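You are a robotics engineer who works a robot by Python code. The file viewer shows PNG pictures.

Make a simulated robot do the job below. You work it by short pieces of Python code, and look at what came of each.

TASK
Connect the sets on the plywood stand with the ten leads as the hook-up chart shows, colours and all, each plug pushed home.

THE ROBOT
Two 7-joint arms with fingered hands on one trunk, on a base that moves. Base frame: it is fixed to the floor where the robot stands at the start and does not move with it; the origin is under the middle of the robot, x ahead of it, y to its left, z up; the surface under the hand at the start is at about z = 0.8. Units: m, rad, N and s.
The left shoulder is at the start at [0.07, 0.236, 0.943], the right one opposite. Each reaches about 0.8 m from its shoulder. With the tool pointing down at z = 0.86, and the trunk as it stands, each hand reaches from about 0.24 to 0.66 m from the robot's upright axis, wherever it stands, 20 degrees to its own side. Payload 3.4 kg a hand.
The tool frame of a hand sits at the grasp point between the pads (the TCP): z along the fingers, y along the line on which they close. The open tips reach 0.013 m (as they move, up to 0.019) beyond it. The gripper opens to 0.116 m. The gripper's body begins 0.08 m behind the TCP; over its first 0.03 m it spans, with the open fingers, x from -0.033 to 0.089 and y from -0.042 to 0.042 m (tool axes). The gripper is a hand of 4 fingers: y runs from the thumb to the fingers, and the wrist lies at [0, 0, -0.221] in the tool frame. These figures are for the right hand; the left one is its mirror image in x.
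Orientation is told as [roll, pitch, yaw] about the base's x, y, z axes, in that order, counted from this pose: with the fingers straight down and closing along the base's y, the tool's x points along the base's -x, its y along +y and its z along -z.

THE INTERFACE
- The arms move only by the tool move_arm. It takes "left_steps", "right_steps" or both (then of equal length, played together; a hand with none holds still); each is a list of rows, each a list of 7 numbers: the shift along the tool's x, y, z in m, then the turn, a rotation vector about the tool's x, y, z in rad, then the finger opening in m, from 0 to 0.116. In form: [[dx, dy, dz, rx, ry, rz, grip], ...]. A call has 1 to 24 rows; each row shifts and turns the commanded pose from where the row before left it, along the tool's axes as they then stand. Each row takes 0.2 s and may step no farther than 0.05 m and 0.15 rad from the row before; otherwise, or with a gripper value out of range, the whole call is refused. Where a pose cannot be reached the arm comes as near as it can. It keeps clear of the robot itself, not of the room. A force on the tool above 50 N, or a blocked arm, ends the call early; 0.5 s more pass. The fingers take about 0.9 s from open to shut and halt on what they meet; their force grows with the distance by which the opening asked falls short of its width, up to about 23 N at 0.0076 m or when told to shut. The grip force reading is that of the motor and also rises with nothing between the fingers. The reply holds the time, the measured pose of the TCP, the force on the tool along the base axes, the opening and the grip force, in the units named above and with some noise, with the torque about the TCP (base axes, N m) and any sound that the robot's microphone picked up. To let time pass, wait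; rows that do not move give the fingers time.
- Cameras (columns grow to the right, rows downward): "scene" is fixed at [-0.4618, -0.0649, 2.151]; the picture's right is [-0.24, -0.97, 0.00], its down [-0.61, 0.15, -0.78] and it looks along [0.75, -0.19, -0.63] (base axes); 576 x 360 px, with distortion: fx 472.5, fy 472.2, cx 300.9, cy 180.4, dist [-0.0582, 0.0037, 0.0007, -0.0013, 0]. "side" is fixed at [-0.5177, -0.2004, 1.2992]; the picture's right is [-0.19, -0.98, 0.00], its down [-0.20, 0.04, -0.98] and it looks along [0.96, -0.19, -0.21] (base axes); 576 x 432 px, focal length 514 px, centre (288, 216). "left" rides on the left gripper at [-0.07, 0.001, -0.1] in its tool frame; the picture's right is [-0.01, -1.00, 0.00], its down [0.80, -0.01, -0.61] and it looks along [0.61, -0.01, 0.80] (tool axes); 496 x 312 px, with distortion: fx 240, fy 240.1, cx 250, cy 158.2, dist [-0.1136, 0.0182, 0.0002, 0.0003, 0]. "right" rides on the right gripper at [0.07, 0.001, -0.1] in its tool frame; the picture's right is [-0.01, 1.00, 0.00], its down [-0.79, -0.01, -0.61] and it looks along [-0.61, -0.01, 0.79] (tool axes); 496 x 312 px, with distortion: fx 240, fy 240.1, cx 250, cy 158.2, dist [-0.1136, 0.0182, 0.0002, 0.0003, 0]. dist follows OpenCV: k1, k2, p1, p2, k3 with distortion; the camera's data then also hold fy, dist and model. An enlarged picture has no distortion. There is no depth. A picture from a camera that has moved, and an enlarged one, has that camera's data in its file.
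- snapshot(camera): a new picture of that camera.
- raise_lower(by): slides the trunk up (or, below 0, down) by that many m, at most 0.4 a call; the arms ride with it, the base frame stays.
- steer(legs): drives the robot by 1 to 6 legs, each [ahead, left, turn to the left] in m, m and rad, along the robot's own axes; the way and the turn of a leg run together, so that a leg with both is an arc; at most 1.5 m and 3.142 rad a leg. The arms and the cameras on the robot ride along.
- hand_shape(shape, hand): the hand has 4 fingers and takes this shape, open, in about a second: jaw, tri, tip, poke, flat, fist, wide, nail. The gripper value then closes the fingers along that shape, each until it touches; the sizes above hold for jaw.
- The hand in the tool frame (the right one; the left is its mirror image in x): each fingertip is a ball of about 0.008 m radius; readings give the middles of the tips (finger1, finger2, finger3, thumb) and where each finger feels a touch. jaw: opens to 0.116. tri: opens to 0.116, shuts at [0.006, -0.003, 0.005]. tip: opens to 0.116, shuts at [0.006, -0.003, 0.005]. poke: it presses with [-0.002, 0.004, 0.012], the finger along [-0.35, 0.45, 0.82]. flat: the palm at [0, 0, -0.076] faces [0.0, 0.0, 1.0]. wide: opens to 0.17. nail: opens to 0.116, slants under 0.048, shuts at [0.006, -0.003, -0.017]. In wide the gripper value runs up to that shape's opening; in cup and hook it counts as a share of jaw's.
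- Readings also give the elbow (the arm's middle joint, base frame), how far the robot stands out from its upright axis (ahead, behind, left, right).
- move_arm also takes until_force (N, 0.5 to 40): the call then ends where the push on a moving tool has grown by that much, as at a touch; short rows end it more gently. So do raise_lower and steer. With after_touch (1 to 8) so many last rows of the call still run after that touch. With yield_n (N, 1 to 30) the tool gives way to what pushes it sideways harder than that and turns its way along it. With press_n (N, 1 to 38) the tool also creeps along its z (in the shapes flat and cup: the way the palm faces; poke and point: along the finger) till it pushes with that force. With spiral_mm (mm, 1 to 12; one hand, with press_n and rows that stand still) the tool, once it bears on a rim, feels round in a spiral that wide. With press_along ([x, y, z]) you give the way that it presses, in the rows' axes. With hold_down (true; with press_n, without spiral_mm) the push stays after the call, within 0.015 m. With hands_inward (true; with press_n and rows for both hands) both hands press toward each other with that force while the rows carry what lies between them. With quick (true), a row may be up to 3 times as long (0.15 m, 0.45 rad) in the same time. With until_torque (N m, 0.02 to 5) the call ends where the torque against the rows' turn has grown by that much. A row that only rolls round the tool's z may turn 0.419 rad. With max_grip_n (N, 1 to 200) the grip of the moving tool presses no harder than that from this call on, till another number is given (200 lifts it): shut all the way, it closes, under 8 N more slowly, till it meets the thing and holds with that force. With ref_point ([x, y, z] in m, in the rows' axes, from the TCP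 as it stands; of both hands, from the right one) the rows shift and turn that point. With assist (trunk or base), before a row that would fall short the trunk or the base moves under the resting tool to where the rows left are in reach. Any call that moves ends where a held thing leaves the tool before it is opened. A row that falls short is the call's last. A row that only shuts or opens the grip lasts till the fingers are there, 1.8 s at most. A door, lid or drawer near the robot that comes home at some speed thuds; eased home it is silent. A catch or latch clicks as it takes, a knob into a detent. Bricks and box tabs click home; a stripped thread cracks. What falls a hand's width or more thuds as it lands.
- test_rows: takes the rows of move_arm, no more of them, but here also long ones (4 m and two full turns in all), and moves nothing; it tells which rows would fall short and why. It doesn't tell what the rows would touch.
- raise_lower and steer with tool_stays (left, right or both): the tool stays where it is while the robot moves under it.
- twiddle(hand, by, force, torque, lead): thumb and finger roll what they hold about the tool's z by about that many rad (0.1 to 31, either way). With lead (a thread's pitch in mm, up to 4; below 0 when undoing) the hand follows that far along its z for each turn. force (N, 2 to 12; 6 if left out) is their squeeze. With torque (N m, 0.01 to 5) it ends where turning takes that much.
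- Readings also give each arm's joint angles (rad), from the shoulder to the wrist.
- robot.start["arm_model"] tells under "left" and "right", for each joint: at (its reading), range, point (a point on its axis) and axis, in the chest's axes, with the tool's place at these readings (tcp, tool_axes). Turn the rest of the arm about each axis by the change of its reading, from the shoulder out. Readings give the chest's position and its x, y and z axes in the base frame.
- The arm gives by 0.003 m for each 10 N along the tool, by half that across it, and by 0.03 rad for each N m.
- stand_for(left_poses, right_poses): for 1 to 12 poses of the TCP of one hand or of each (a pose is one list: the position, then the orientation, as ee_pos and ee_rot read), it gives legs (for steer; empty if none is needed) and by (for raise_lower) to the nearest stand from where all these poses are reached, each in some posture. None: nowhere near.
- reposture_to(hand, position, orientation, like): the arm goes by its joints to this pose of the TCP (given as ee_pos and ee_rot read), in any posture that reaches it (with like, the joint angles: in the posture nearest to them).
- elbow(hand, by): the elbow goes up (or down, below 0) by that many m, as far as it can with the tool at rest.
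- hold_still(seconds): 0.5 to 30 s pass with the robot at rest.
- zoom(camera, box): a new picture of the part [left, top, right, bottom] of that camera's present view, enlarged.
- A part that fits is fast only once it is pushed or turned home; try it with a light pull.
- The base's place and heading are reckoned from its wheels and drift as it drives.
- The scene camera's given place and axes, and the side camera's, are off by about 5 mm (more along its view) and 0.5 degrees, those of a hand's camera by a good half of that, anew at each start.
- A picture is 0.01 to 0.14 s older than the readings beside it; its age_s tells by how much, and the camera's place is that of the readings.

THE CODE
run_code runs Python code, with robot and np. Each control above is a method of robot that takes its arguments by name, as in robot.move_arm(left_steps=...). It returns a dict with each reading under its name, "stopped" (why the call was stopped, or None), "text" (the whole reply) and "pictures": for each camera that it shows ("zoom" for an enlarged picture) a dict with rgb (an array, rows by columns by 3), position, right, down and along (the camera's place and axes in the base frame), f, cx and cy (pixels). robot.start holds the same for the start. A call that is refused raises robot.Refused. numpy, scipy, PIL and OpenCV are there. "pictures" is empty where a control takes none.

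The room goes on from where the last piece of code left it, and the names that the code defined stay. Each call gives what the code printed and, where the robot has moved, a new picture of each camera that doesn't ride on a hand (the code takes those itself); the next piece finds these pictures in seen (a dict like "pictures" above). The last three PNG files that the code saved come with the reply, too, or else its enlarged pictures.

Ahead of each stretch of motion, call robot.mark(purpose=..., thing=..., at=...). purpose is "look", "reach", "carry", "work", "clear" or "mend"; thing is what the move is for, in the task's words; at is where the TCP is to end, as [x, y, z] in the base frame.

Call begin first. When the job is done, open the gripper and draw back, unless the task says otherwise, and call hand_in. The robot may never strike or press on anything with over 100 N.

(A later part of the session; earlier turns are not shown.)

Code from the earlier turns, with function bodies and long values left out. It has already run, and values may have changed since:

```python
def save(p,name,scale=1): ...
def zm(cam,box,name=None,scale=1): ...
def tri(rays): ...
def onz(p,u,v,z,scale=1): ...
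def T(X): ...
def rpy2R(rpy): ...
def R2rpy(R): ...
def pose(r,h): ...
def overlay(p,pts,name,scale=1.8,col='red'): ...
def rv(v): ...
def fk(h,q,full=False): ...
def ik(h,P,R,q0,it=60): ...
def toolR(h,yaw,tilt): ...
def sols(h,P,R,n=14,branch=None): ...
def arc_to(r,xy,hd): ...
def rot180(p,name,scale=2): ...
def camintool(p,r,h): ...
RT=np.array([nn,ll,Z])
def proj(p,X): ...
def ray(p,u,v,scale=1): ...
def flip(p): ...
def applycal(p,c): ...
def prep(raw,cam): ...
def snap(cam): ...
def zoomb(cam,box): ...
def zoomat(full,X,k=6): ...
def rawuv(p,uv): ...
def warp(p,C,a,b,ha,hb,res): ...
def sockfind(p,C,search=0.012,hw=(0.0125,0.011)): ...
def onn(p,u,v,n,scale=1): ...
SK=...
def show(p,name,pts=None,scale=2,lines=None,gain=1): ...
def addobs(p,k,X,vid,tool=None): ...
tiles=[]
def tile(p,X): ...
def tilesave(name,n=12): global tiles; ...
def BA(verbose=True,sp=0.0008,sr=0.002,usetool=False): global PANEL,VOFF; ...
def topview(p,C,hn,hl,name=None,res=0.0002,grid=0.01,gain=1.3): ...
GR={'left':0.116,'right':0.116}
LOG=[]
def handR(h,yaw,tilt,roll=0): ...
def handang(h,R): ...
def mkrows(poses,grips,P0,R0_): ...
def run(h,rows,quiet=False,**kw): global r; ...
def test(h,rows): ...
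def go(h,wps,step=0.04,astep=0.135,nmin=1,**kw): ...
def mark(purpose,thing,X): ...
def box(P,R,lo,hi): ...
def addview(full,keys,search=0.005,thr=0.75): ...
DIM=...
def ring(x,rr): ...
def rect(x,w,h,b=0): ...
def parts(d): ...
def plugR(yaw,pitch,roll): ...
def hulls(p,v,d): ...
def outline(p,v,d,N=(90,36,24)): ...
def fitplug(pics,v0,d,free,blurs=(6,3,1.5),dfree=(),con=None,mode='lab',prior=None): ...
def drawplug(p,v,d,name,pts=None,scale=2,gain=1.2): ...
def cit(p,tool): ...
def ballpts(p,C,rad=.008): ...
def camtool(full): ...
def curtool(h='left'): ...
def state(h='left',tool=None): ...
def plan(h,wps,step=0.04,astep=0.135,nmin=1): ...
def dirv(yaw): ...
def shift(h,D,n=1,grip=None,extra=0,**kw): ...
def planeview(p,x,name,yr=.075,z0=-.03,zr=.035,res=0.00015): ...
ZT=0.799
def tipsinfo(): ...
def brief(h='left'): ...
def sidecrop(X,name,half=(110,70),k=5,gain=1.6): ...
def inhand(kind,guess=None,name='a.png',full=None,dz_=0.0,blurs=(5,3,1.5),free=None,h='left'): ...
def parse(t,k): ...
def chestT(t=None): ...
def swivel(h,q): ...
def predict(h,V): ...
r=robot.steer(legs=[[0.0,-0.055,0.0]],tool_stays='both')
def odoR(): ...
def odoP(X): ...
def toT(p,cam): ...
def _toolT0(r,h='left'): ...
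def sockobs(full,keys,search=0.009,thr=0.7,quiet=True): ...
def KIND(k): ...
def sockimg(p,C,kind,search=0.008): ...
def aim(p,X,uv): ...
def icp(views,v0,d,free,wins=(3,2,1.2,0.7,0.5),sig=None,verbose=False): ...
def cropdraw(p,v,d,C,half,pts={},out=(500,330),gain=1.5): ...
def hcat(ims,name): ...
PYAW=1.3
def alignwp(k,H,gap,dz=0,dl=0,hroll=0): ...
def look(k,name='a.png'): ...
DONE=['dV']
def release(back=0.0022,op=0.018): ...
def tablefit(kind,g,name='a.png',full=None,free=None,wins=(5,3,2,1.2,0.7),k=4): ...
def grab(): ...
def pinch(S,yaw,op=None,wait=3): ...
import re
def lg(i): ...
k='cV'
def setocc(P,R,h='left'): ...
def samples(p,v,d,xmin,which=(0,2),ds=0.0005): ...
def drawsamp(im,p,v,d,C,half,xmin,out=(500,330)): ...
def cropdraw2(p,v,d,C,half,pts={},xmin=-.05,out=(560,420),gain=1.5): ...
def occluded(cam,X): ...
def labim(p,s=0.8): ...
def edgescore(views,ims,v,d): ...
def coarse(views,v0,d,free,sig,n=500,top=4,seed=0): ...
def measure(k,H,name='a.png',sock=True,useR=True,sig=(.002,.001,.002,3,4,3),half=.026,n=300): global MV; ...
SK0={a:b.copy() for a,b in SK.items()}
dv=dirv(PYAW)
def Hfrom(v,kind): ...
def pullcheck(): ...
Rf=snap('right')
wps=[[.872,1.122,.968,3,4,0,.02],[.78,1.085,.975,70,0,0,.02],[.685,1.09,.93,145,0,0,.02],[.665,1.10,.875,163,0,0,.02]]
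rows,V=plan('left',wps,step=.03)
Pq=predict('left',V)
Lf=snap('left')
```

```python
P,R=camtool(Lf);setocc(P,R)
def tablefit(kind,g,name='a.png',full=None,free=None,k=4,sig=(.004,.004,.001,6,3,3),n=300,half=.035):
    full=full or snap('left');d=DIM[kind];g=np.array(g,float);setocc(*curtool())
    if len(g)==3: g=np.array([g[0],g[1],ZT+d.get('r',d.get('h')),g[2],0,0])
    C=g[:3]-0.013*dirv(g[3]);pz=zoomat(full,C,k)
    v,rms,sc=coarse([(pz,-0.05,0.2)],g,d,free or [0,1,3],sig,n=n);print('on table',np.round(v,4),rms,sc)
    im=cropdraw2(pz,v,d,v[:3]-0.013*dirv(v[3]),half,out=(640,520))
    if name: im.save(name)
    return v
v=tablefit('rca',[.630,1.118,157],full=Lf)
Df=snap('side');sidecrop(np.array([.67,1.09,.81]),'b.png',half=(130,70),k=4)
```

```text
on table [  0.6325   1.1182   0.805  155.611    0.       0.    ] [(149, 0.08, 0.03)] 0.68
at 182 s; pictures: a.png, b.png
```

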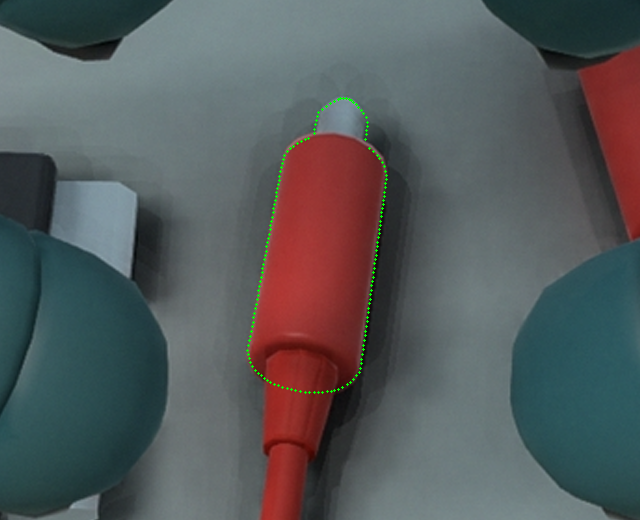

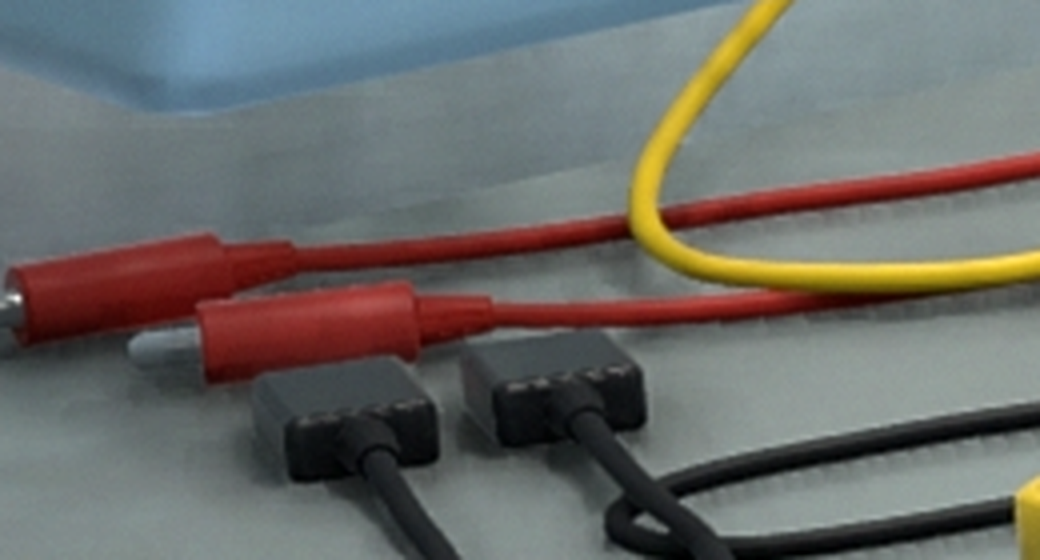

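```python
def land(v,yaw,back=.019,op=.016,zpre=.0175):
    S=v[:3]-back*dirv(v[3]);p,a=state()
    wp=[[S[0],S[1],ZT+zpre,yaw,0,0,op]]
    if p[2]>ZT+.05: wp=[[S[0],S[1],ZT+.036,yaw,0,0,op]]+wp
    go('left',wp,step=.014,astep=.08,max_grip_n=5);return S
S=v[:3]-.019*dirv(v[3]);mark('reach','red lead, first plug',[S[0],S[1],ZT+.01])
S=land(v,156.5,zpre=.022)
Lf=snap('left');v=tablefit('rca',v,full=Lf,k=3,sig=(.0015,.0015,.001,2,3,3),n=100)
S=v[:3]-.019*dirv(v[3]);print(S-state()[0])
```

```text
t183.5 [0.6495 1.111  0.8216] [156.4   0.1  -0. ] F [-0.9 -0.3  0.1] mean  gap 0.0167 gf 0.0 elb [0.4  1.11 1.16] stop:  []
on table [  0.6321   1.1188   0.805  155.621    0.       0.    ] [(141, 0.04, 0.01)] 0.69
[-0.0001 -0.0001 -0.0166]
at 184 s; pictures: scene, side, a.png
```

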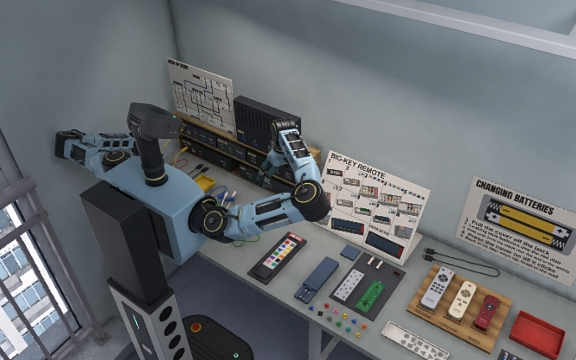

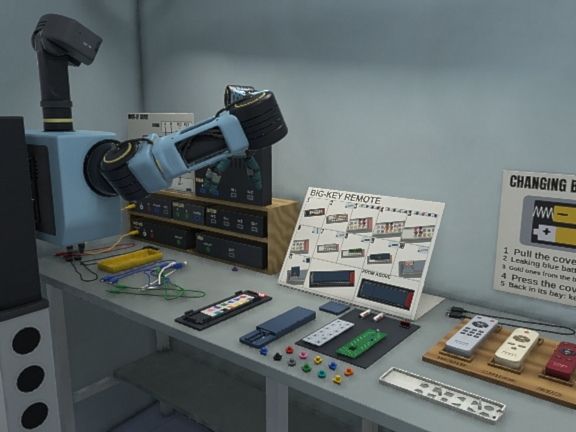

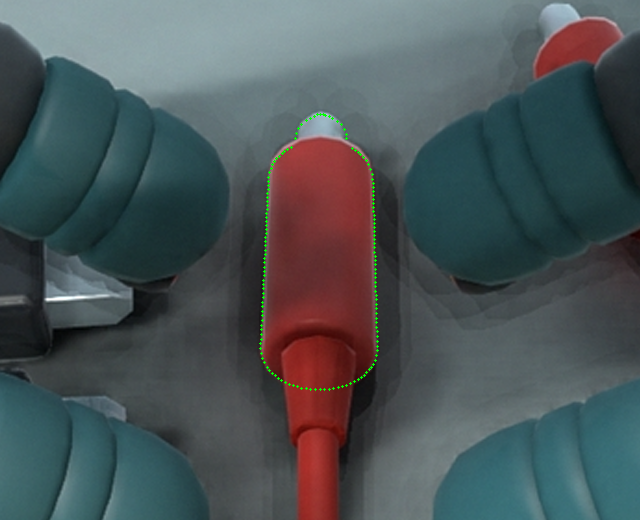

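```python
def pinch(S,op=None):
    p,a=state('left')
    D=np.array([S[0],S[1],ZT+.0045])-p
    R=curtool()[1];g=GR['left'] if op is None else op
    d1=max(0,p[2]-(ZT+.014));n1=int(np.ceil(d1/.0045));n2=max(2,int(np.ceil((-D[2]-d1)/.002)))
    dz=[-d1/max(n1,1)]*n1+[(D[2]+d1)/n2]*n2
    rows=[[*map(float,R.T@np.array([D[0]*(i==0),D[1]*(i==0),z])),0,0,0,g] for i,z in enumerate(dz)]
    run('left',rows,until_force=3.5,max_grip_n=5)
def shut():
    shift('left',[0,0,0],n=1,grip=0.0,press_n=3,max_grip_n=5,extra=4);tipsinfo()
    if r['left_gripper_force']<4.2: shift('left',[0,0,0],n=2,grip=0.0,press_n=3,max_grip_n=5);tipsinfo()
def inh(name='a.png',k=3.5):
    Lf=snap('left');p,a=state();pz=zoomat(Lf,p+[0,0,-.003]-.003*dirv(a[0]),k);show(pz,name,scale=1.5,gain=1.5)
pinch(S);shut();inh()
```

```text
t185.4 [0.6495 1.1104 0.8089] [156.5   0.1  -0. ] F [1.  0.4 1.9] mean  gap 0.0164 gf 0.0 elb [0.4  1.11 1.16] stop: stopped in row 7 (left hand): the force on the tool changed by as much as was asked; the c []
t187.7 [0.6483 1.1107 0.8089] [156.5  -0.1  -0.1] F [-0.5  0.7  3.3] mean [ 0.2 -0.   3.6] gap 0.0002 gf 5.2 elb [0.4  1.11 1.16] stop:  []
   tips [[-0.0193, 0.0085, -0.0156], [0.0194, 0.0108, -0.0186], [0.0195, -0.0113, -0.0173], [-0.0188, -0.0052, -0.0161]] touch [None, [0.0175, 0.0055, -0.016], [0.0192, -0.0053, -0.0164], None]
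at 188 s; pictures: scene, side, a.png
```

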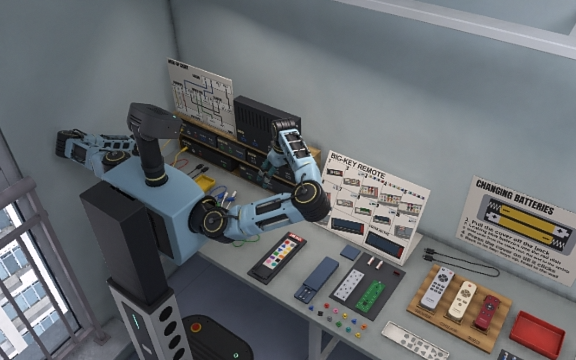

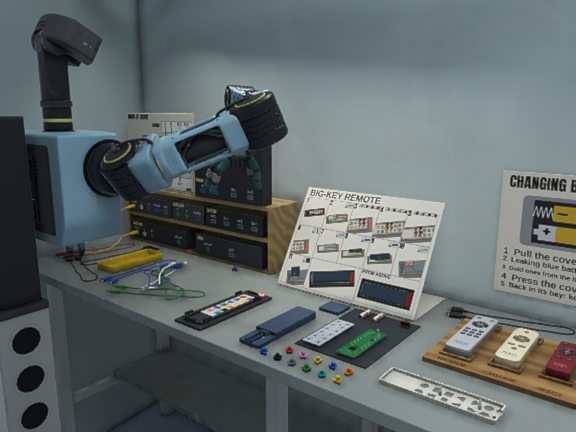

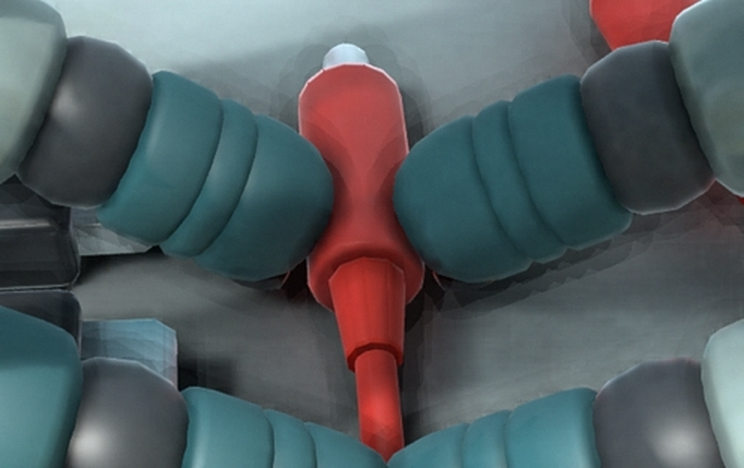

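```python
k='dR'
pre=[*(SK[k]-dirv(PYAW)*.056+[0,0,.005]),PYAW,9,0,0]
mark('carry','red lead to disc player R socket',pre)
shift('left',[0,0,.028],n=4);tipsinfo();inh()
wps=[[.66,1.07,.862,135,1,0,0],[.70,1.015,.875,90,3,0,0],[.78,1.005,.872,35,6,0,0],[.845,1.022,.85,5,8.5,0,0],pre]
rows,V=plan('left',wps,step=.025,astep=.13);print(len(rows));print(np.round(predict('left',V)[::3],2));print(test('left',rows))
```

```text
t189.0 [0.6487 1.1111 0.8361] [156.5  -0.1  -0. ] F [-0.1  0.1 -0.2] mean  gap 0.0002 gf 4.7 elb [0.39 1.11 1.16] stop:  []
   tips [[-0.0193, 0.0085, -0.0156], [0.0189, 0.0082, -0.0191], [0.0196, -0.0078, -0.0203], [-0.0188, -0.0052, -0.0161]] touch None
23
[[ 0.39  1.11  1.16  0.    1.53  1.74 -1.93  1.88  1.45 -1.19  1.24]
 [ 0.39  1.11  1.16  0.    1.55  1.71 -1.89  2.01  1.41 -1.28  1.02]
 [ 0.42  1.11  1.16  0.    1.55  1.64 -1.87  2.08  1.38 -1.32  0.79]
 [ 0.44  1.11  1.16  0.    1.56  1.56 -1.87  2.09  1.36 -1.33  0.49]
 [ 0.45  1.1   1.16  0.    1.56  1.5  -1.87  2.04  1.35 -1.31  0.13]
 [ 0.47  1.1   1.16  0.    1.56  1.43 -1.87  1.95  1.35 -1.26 -0.26]
 [ 0.49  1.09  1.16  0.    1.55  1.36 -1.87  1.81  1.39 -1.18 -0.71]
 [ 0.53  1.08  1.15  0.    1.5   1.2  -1.88  1.51  1.5  -1.05 -1.2 ]]
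every row is in reach
left fingertips at the last pose, as now bent (base frame): [[1.314, 0.026, 0.833], [1.338, -0.001, 0.843], [1.35, 0.01, 0.843], [1.323, 0.035, 0.833]]
at 189 s; pictures: scene, side, a.png
```

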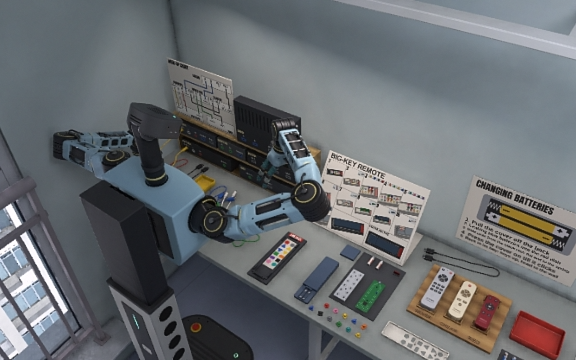

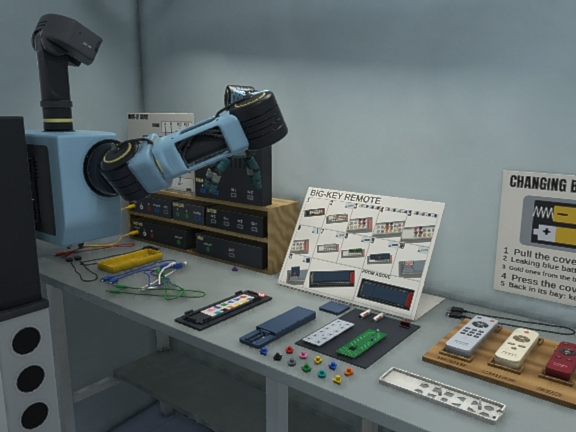

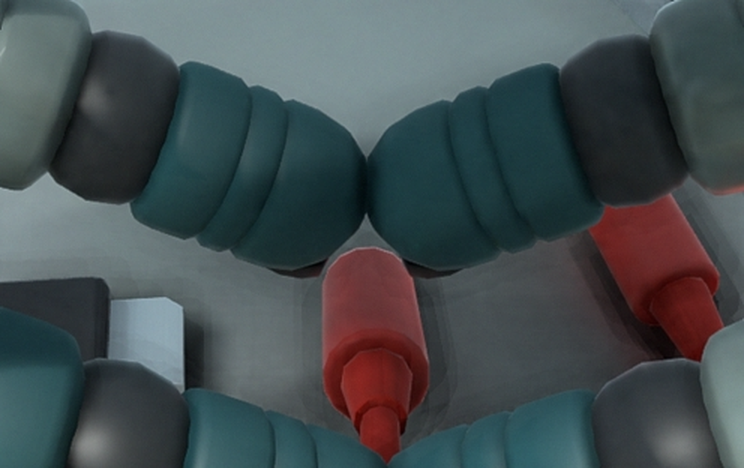

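```python
p,a=state();Df=snap('side');sidecrop(p+[.015,0,-.012],'b.png',half=(100,60),k=5)
for i in range(0,14): lg(i)
```

```text
0  15.0 : [0.9624, -0.2303, 0.8983] : 0.0289 : 0.1 : [-0.1, 0.2, 0.0]
1  18.4 : [0.9436, -0.2252, 0.8554] : 0.0228 : 0.0 : [0.1, -0.1, -0.4]
2  22.1 : [1.0077, -0.1164, 0.8499] : 0.0259 : 0.0 : [0.5, 0.7, -0.1]
3  23.3 : [1.0114, -0.0998, 0.8181] : 0.0219 : 0.0 : [0.2, 0.5, 0.6]
4  24.8 : [1.0111, -0.1007, 0.8146] : 0.0219 : 0.0 : [-0.9, 0.0, 1.5] : [[-0.023, 0.0198, 0.0133], -, -, [-0.0228, -0.0209, 0.0139]]
5  25.6 : [1.0068, -0.109, 0.8149] : 0.0224 : 0.1 : [-0.2, 0.2, 0.1]
6  27.5 : [1.0062, -0.1091, 0.8163] : 0.0002 : 10.4 : [-0.3, -0.6, 4.2] : [-, [0.0181, 0.0041, 0.0074], [0.0184, -0.0055, 0.0072], -]
7  29.1 : [1.0063, -0.1083, 0.8397] : 0.0296 : 0.1 : [0.0, -0.8, -0.5]
8  31.7 : [1.0067, -0.1083, 0.8364] : 0.0265 : 6.1 : [0.7, 0.4, 0.0]
9  33.1 : [1.0053, -0.1092, 0.7972] : 0.0207 : 0.0 : [0.7, 0.0, 0.1]
10  34.1 : [1.008, -0.109, 0.7962] : 0.0207 : 0.0 : [0.0, -0.3, -0.9]
11  35.4 : [1.0075, -0.1096, 0.7938] : 0.0205 : 0.1 : [-0.2, 0.7, 3.6]
12  38.4 : [1.0085, -0.1094, 0.7929] : 0.0065 : 5.6 : [0.4, -0.4, 3.8] : [-, [0.019, 0.0054, -0.0154], [0.0176, -0.0062, -0.0159], -]
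13  39.3 : [1.0085, -0.1093, 0.8009] : 0.0044 : 5.6 : [0.2, -0.1, 1.3]
at 189 s; pictures: b.png
```

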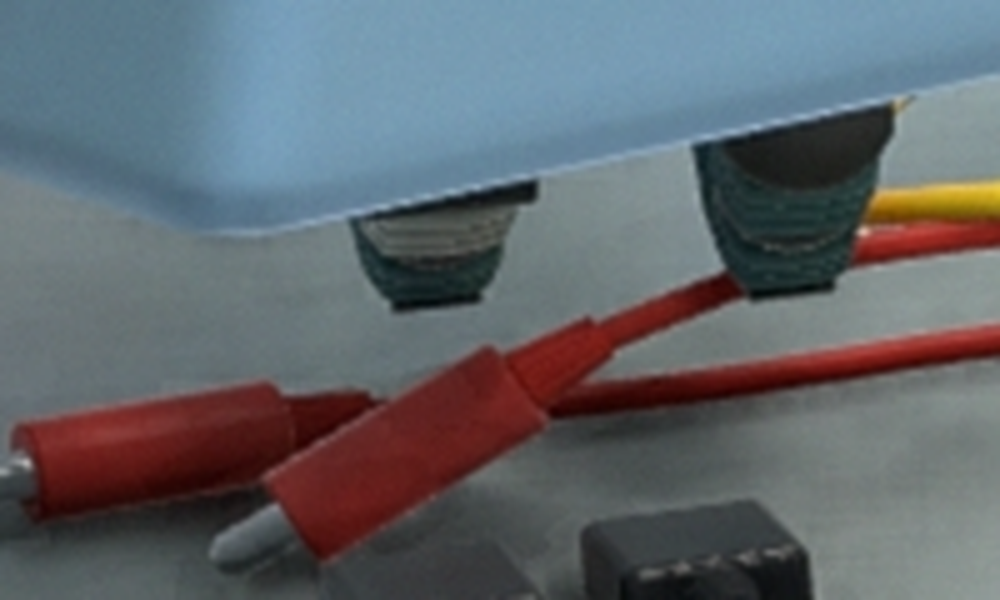

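```python
pre=[*(SK[k]-dirv(PYAW)*.064+[0,-.014,.036]),PYAW,32,0,0]
mark('carry','red lead to disc player R socket',pre)
wps=[[.655,1.075,.868,140,5,0,0],[.695,1.02,.888,92,12,0,0],[.78,1.003,.888,35,22,0,0],[.84,1.01,.875,5,30,0,0],pre]
rows,V=plan('left',wps,step=.025,astep=.13);print(len(rows));print(np.round(predict('left',V)[::3],2));print(test('left',rows))
```

```text
23
[[ 0.39  1.11  1.16  0.    1.53  1.73 -1.93  1.88  1.44 -1.22  1.25]
 [ 0.41  1.11  1.16  0.    1.55  1.67 -1.87  2.03  1.37 -1.39  1.1 ]
 [ 0.43  1.11  1.16  0.    1.56  1.59 -1.85  2.12  1.3  -1.45  0.89]
 [ 0.44  1.1   1.16  0.    1.55  1.53 -1.86  2.16  1.21 -1.45  0.63]
 [ 0.45  1.1   1.16  0.    1.55  1.49 -1.87  2.17  1.11 -1.39  0.33]
 [ 0.46  1.1   1.16  0.    1.54  1.48 -1.88  2.15  1.01 -1.27 -0.01]
 [ 0.45  1.1   1.16  0.    1.53  1.5  -1.9   2.09  0.97 -1.05 -0.4 ]
 [ 0.47  1.1   1.16  0.    1.51  1.45 -1.92  1.89  1.04 -0.73 -0.84]]
every row is in reach
left fingertips at the last pose, as now bent (base frame): [[1.302, 0.019, 0.85], [1.322, -0.003, 0.873], [1.334, 0.008, 0.874], [1.311, 0.028, 0.85]]
at 189 s; pictures: scene, side
```

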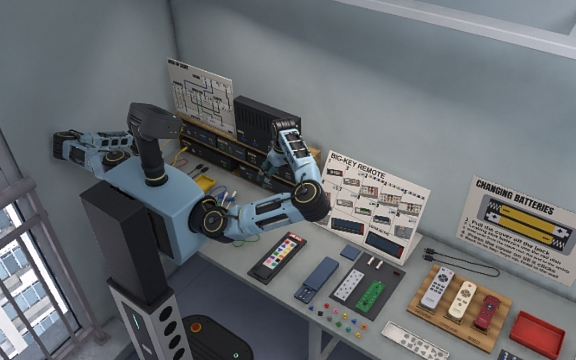

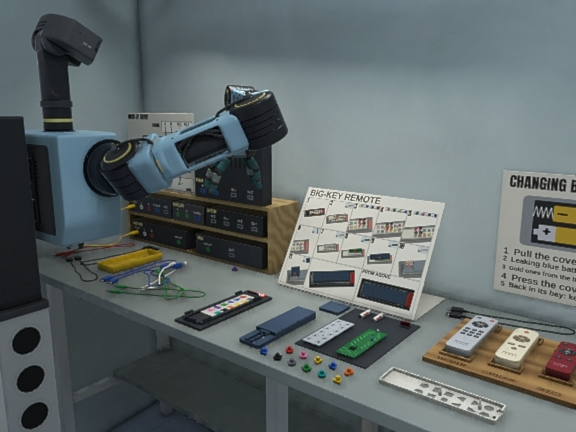

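```python
go('left',wps,step=.025,astep=.13,max_grip_n=12);tipsinfo()
Lf=snap('left');show(Lf,'b.png',scale=2,gain=1.3,pts={k:SK[k]})
Rf=snap('right');pr=zoomat(Rf,state()[0]+[-.02,0,-.02],3);show(pr,'a.png',scale=2,gain=1.5,pts={k:SK[k]})
```

```text
t194.4 [0.864  1.0066 0.8712] [ 1.1 31.8  0.2] F [0.1 0.2 0.2] mean  gap 0.0002 gf 12.6 elb [0.47 1.1  1.16] stop:  []
   tips [[-0.0186, 0.0072, -0.0161], [0.0196, 0.0049, -0.0206], [0.0185, -0.0067, -0.0215], [-0.0192, -0.004, -0.0158]] touch None
at 194 s; pictures: scene, side, b.png, a.png
```

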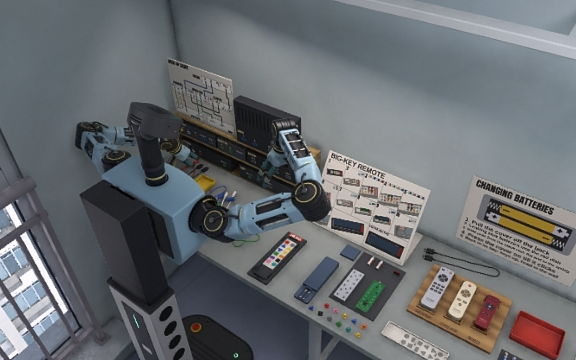

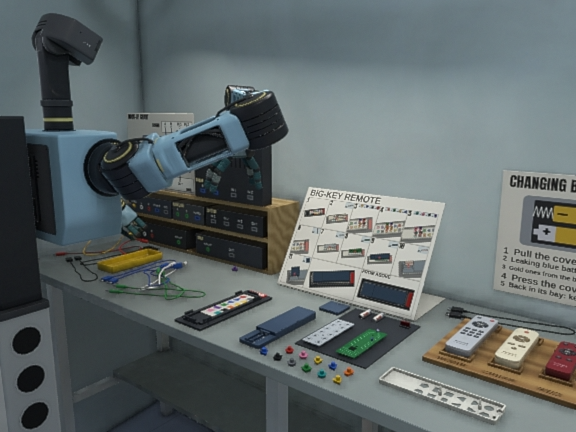

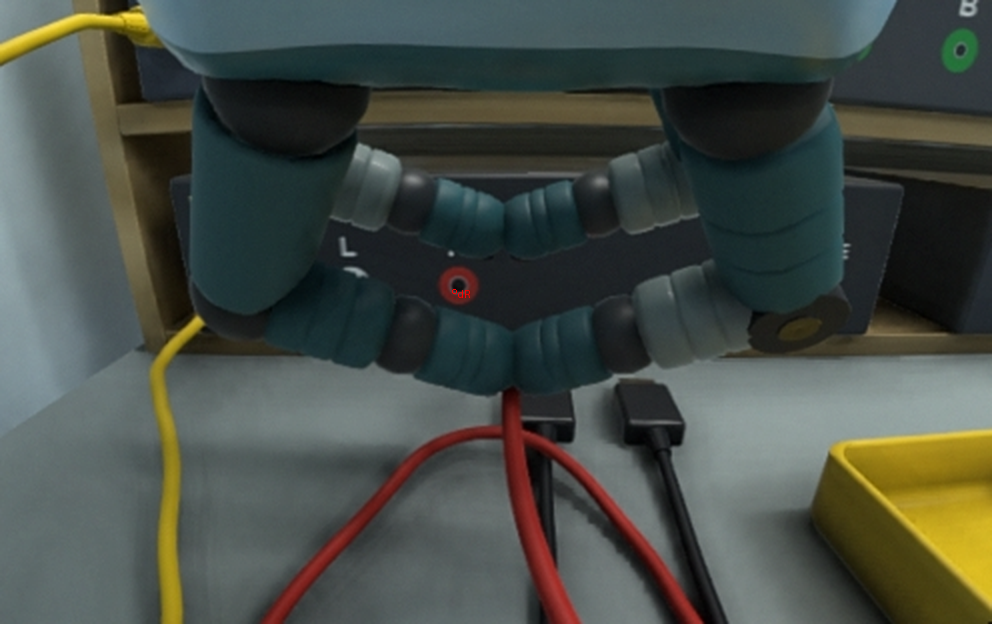

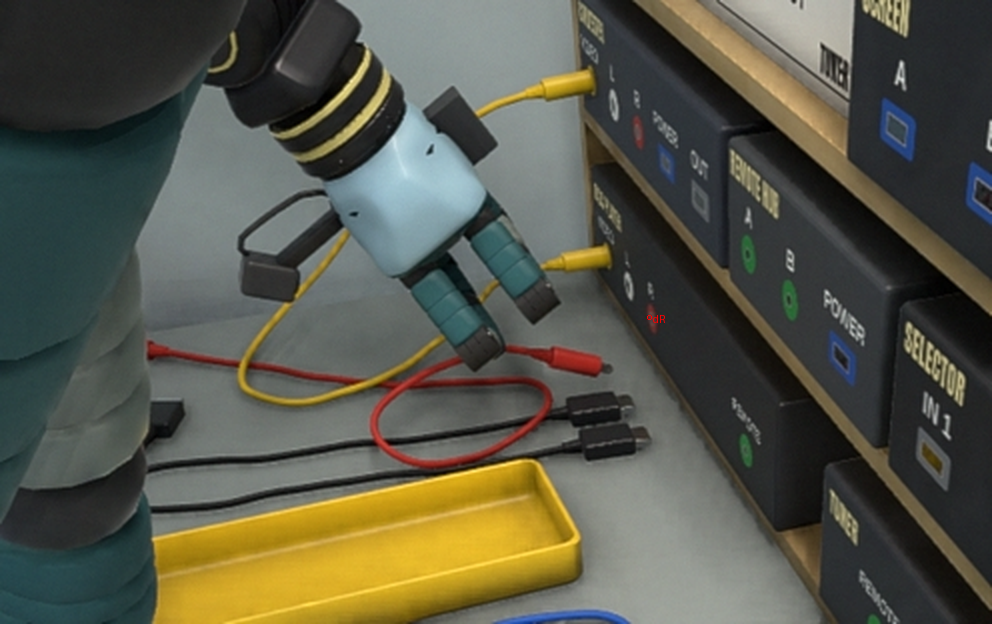

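```python
pr=zoomat(Rf,np.array([.80,1.04,ZT]),3)
topview(pr,[.79,1.04,ZT+.002],.15,.14,'a.png',res=.00035,grid=.02)
topview(Lf,[.85,1.04,ZT+.002],.09,.12,'b.png',res=.0003,grid=.02)
```

```text
at 194 s; pictures: a.png, b.png
```

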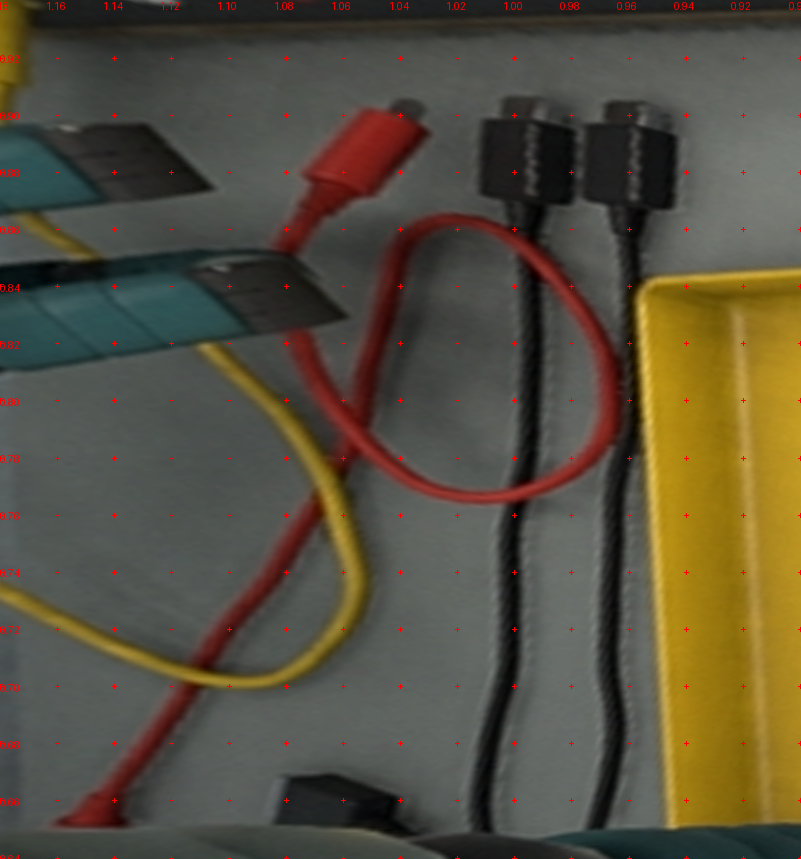

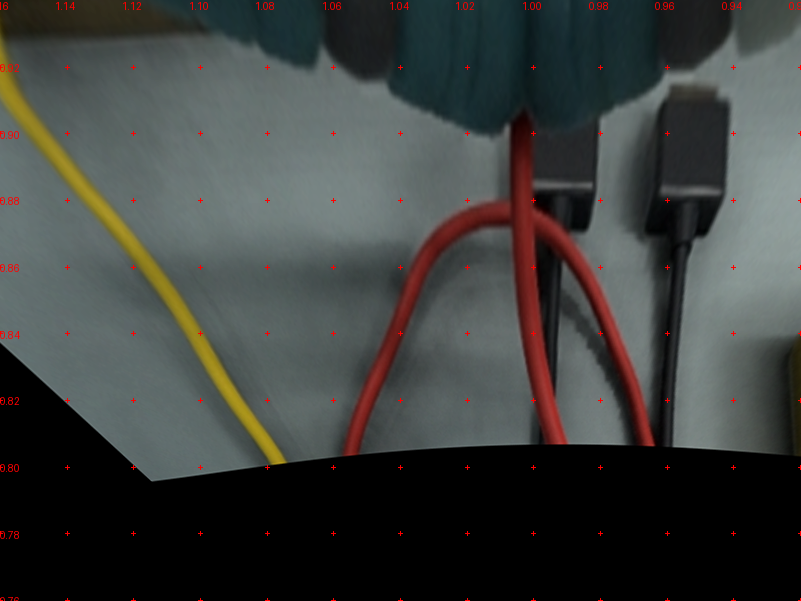

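```python
P,R=camtool(Lf);setocc(P,R)
o=sockobs(Lf,['dR','hB'],search=0.006,thr=0.6);tiles.clear()
for kk in o: print(kk,np.round((o[kk][0]-SK[kk])*1000,1))
RP=lambda: curtool()[0]+curtool()[1]@np.array([-.019,0,-.016])
print('rear pinch',RP())
pr=zoomat(Rf,np.array([.885,1.01,.83]),6);uv,s_=sockimg(pr,SK[k],'rca');print(uv-proj(pr,SK[k]),s_)
print('tri',tri([ray(pr,*uv),ray(o['dR'][1],*proj(o['dR'][1],o['dR'][0]))]))
v0=np.r_[RP()+.06*np.array([np.cos(.35),0,-np.sin(.35)])+[0,0,-.004],1,-22,0]
v,rms,sc=coarse([(pr,-.05,.25)],v0,DIM['rca'],[0,2,4],(.004,.001,.004,3,5,3),n=300);print(v,rms,sc)
cropdraw2(pr,v,DIM['rca'],np.array([.875,1.01,.83]),.07,{'s':SK[k],'rp':RP()},out=(1000,600)).save('a.png')
```

```text
dR [ 0.  -1.7  2.7]
hB [0.  2.7 1.1]
rear pinch [0.8323 1.006  0.8504]
[2.8796 1.1824] 0.771467387676239
tri (array([0.9275, 1.0252, 0.835 ]), [0.0010513071338706156, 0.0010513071338705713])
[  0.8893   1.006    0.8204   1.     -23.1361   0.    ] [(175, 0.1, 0.06)] 0.75
at 194 s; pictures: a.png
```

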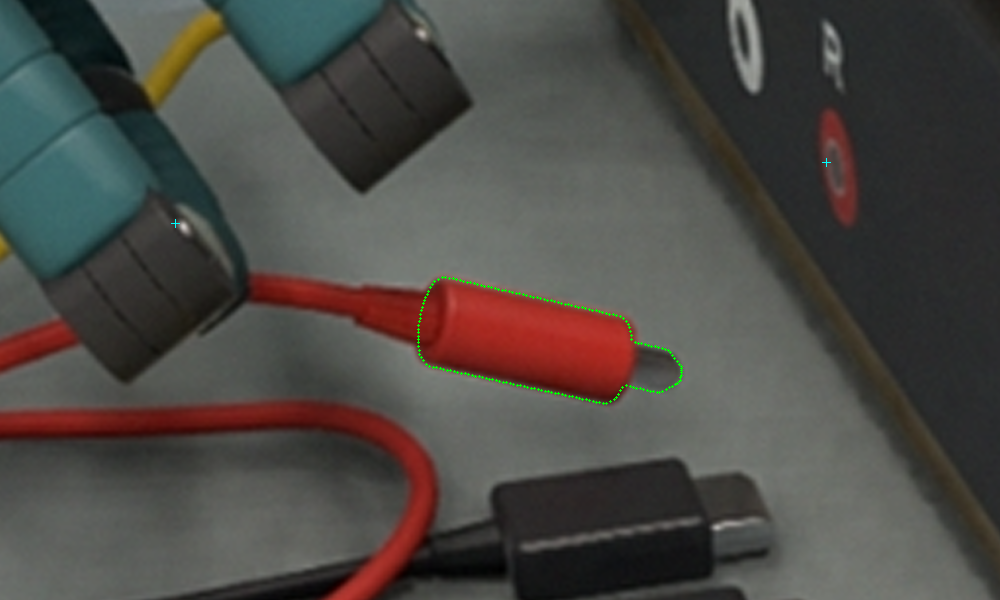

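```python
SK[k]=np.array([.927,1.0255,.8348]);SK0[k]=SK[k].copy()
w=[.893,1.0247,.8827,PYAW,14,0,0]
mark('carry','red lead to disc player R socket',w)
go('left',[[.875,1.018,.882,PYAW,21,0,0],w],step=.012,astep=.06)
def Hv(v,kind): return Hfrom(v,kind)
v0=np.r_[RP()+[.0015,0,-.0075]+.0585*np.array([np.cos(.49),0,-np.sin(.49)]),PYAW,-28,0]
H,v=measure(k,Hfrom(v0,'rca'),sock=False,sig=(.003,.002,.004,4,5,2),n=400)
```

```text
t196.4 [0.8932 1.0234 0.8821] [ 1.2 14.  -0. ] F [-0.4  0.1 -0.2] mean  gap 0.0002 gf 11.6 elb [0.53 1.08 1.16] stop:  []
right cam socket [1.6 2.2] 0.73
in hand [ 5.2  3.  50.8] [ -3.2 -37.2  -0.8] | world ang [ -1.6 -23.1   0. ] | socket-tip (ahead,left,up) [7.7 4.8 4.5] [(8, 0.07, -0.07), (128, 0.32, -0.11)] 0.6
at 196 s; pictures: scene, side, a.png
```

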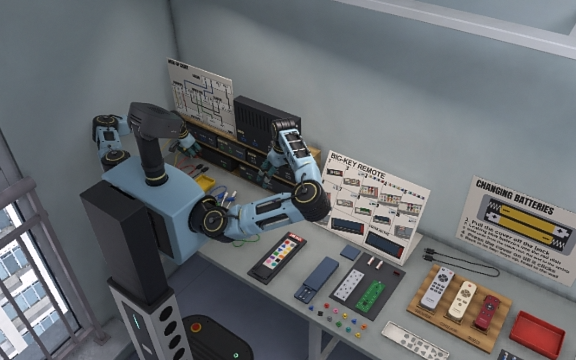

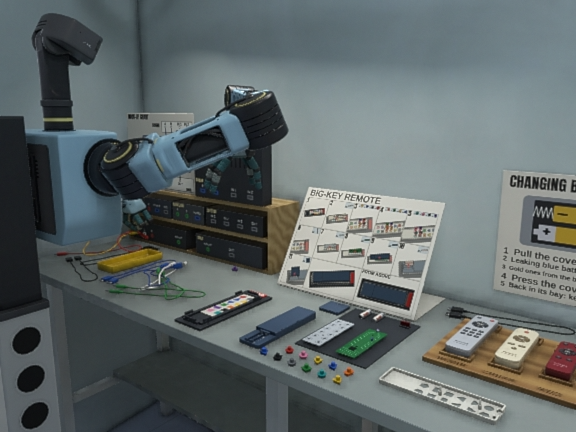

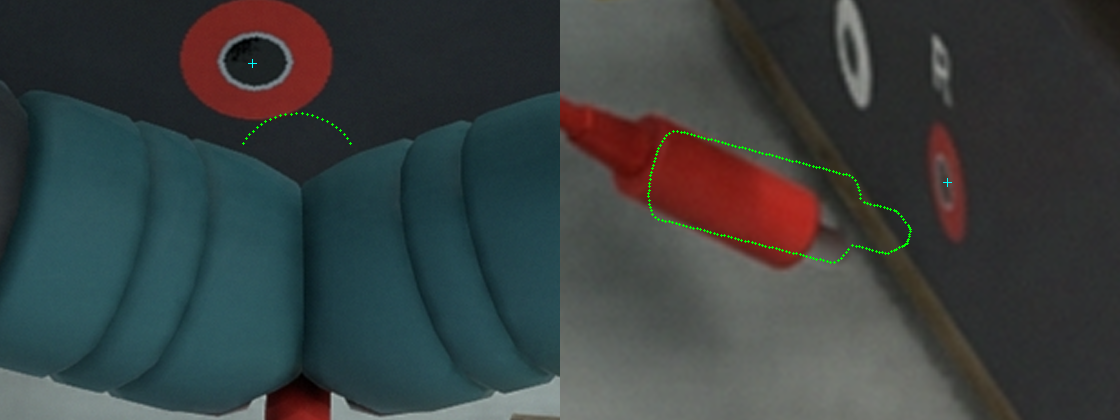

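```python
Lf=snap('left');show(Lf,'b.png',scale=2,gain=1.3)
Rf=snap('right');pr=zoomat(Rf,np.array([.82,1.03,.83]),3.3);show(pr,'a.png',scale=2,gain=1.5)
Sf=snap('scene');ps=zoomat(Sf,np.array([.84,1.03,.82]),6);show(ps,'c.png',scale=2,gain=1.5)
```

```text
at 196 s; pictures: b.png, a.png, c.png
```

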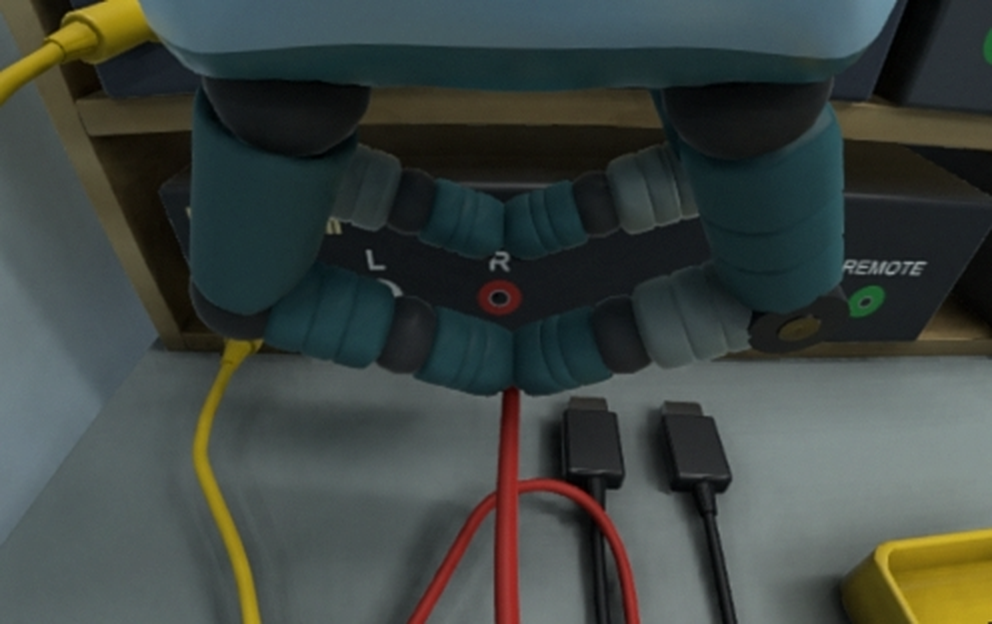

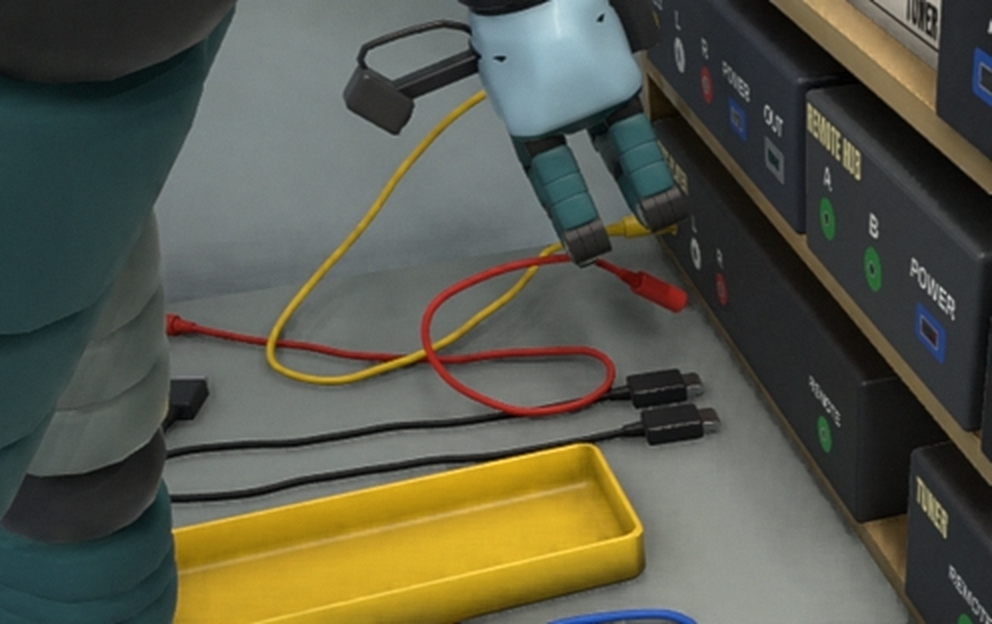

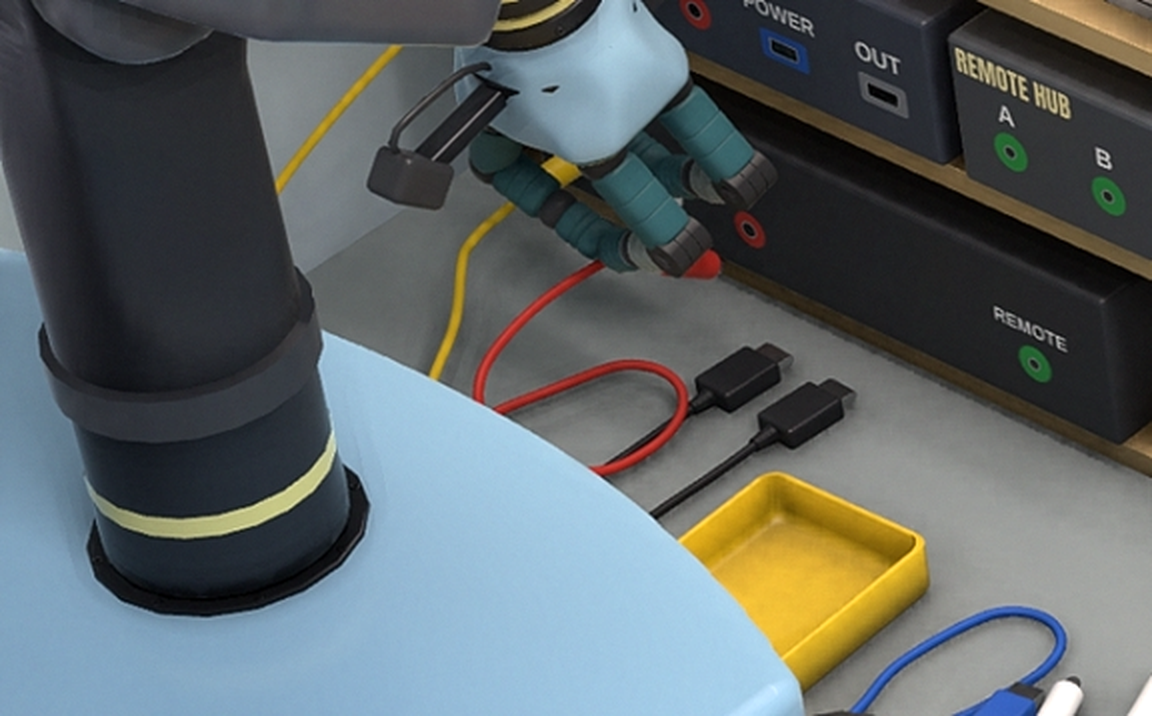

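```python
def fld(i,key):
    t=LOG[i];j=t.find(key);
    if j<0: return ''
    s=t[j+len(key)+1:];m=re.search(r'(\n| (left|right)_)',s);return s[:m.start()] if m else s[:120]
for i in [3,4,5,6,11,12,13,15,16,17,18,19,20,22,23,24,25,26]:
    rot=eval(fld(i,'left_ee_rot'))
    print(i,fld(i,'left_shape'),'z',eval(fld(i,'left_ee_pos'))[2],'rp',rot[:2],'gf',fld(i,'left_gripper_force'),[t[1:] for t in eval(fld(i,'left_fingertips'))],fld(i,'left_touch'))
```

```text
3  jaw z 0.8181 rp [-0.001, 0.031] gf  0.0 [[0.019, 0.0051], [0.0194, 0.0043], [-0.0192, 0.0054], [-0.019, 0.0043]] 
4  jaw z 0.8146 rp [-0.001, 0.031] gf  0.0 [[0.0184, 0.0038], [0.0194, 0.0043], [-0.0192, 0.0054], [-0.019, 0.0043]]  [[-0.023, 0.0198, 0.0133], -, -, [-0.0228, -0.0209, 0.0139]]
5  jaw z 0.8149 rp [-0.003, 0.031] gf  0.1 [[0.0196, 0.0047], [0.0194, 0.0043], [-0.0192, 0.0054], [-0.0198, 0.0051]] 
6  jaw z 0.8163 rp [0.001, 0.03] gf  10.4 [[0.0068, 0.0057], [0.0086, 0.0031], [-0.0079, 0.0028], [-0.006, 0.0065]]  [-, [0.0181, 0.0041, 0.0074], [0.0184, -0.0055, 0.0072], -]
11  nail z 0.7938 rp [0.002, 0.002] gf  0.1 [[0.0181, -0.0184], [0.0185, -0.0179], [-0.0175, -0.0168], [-0.0181, -0.0181]] 
12  nail z 0.7929 rp [0.004, 0.005] gf  5.6 [[-0.0003, -0.0186], [0.0104, -0.018], [-0.0101, -0.0182], [-0.014, -0.0191]]  [-, [0.019, 0.0054, -0.0154], [0.0176, -0.0062, -0.0159], -]
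13  nail z 0.8009 rp [0.001, 0.007] gf  5.6 [[0.0016, -0.0198], [0.0067, -0.0197], [-0.0067, -0.0193], [-0.013, -0.0192]] 
15  jaw z 0.8172 rp [0.002, 0.003] gf  0.4 [[0.0206, 0.0044], [0.0197, 0.0057], [-0.0204, 0.0052], [-0.0187, 0.0055]] 
16  jaw z 0.8175 rp [0.002, 0.003] gf  0.0 [[0.0184, 0.0045], [0.0178, 0.0048], [-0.0178, 0.0049], [-0.0175, 0.0053]] 
17  jaw z 0.8151 rp [-0.001, 0.0] gf  0.0 [[0.0184, 0.0045], [0.0178, 0.0048], [-0.0178, 0.0049], [-0.0175, 0.0053]] 
18  jaw z 0.8139 rp [0.006, 0.008] gf  9.7 [[0.0005, 0.0031], [0.0107, 0.0038], [-0.0098, 0.0043], [-0.0132, 0.0024]]  [-, [0.0187, 0.0078, 0.0049], [0.018, -0.0048, 0.0063], -]
19  jaw z 0.8313 rp [0.004, 0.003] gf  8.4 [[0.0012, 0.0037], [0.0067, 0.0025], [-0.0053, 0.0029], [-0.0133, 0.0035]] 
20  jaw z 0.8223 rp [-0.005, 0.005] gf  4.9 [[0.0009, 0.0042], [0.0067, 0.0025], [-0.0049, 0.0034], [-0.0133, 0.0035]] 
22  nail z 0.7952 rp [0.001, 0.002] gf  0.1 [[0.017, -0.0177], [0.0167, -0.0178], [-0.0176, -0.018], [-0.0166, -0.0182]] 
23  nail z 0.7914 rp [-0.002, 0.0] gf  0.1 [[0.0155, -0.0183], [0.0149, -0.0177], [-0.0165, -0.0177], [-0.0166, -0.0182]]  [-, -, -, [-0.02, -0.0125, -0.0079]]
24  nail z 0.7912 rp [0.0, 0.002] gf  5.1 [[0.0089, -0.0176], [0.0091, -0.0175], [-0.0103, -0.018], [-0.0074, -0.0169]]  [[-0.0196, 0.0061, -0.0091], [0.019, 0.0029, -0.0159], [0.0193, -0.0044, -0.0159], [-0.02, -0.0046, -0.0095]]
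25  nail z 0.8214 rp [0.0, 0.002] gf  5.0 [[0.0091, -0.0173], [0.0089, -0.0171], [-0.0097, -0.0168], [-0.007, -0.0167]]  [-, [0.0189, 0.0024, -0.0165], [0.0189, -0.0038, -0.017], -]
26  nail z 0.9155 rp [0.001, -0.001] gf  11.3 [[0.0076, -0.018], [0.0079, -0.0175], [-0.0097, -0.0168], [-0.0075, -0.0181]]  [-, [0.0188, 0.0032, -0.0168], [0.0189, -0.004, -0.0172], -]
at 196 s; pictures: none, as the robot has not moved
```

```python
pz=zoomat(Lf,state()[0]+[0,0,-.004],6);show(pz,'c.png',scale=1.5,gain=1.8)
w=[.868,1.068,.826,0,14,0,0]
mark('mend','red lead, first plug',w)
go('left',[[.876,1.052,.862,1,14,0,0],w],step=.014,astep=.06)
Lf=snap('left');show(Lf,'b.png',scale=2,gain=1.3)
Rf=snap('right');pr=zoomat(Rf,np.array([.84,1.05,.81]),4);show(pr,'a.png',scale=2,gain=1.5)
```

```text
t198.2 [0.8686 1.0684 0.8267] [ 0.3 14.  -0.2] F [ 0.1 -0.3 -0.2] mean  gap 0.0002 gf 12.1 elb [0.52 1.08 1.15] stop:  []
at 198 s; pictures: scene, side, c.png, b.png, a.png
```

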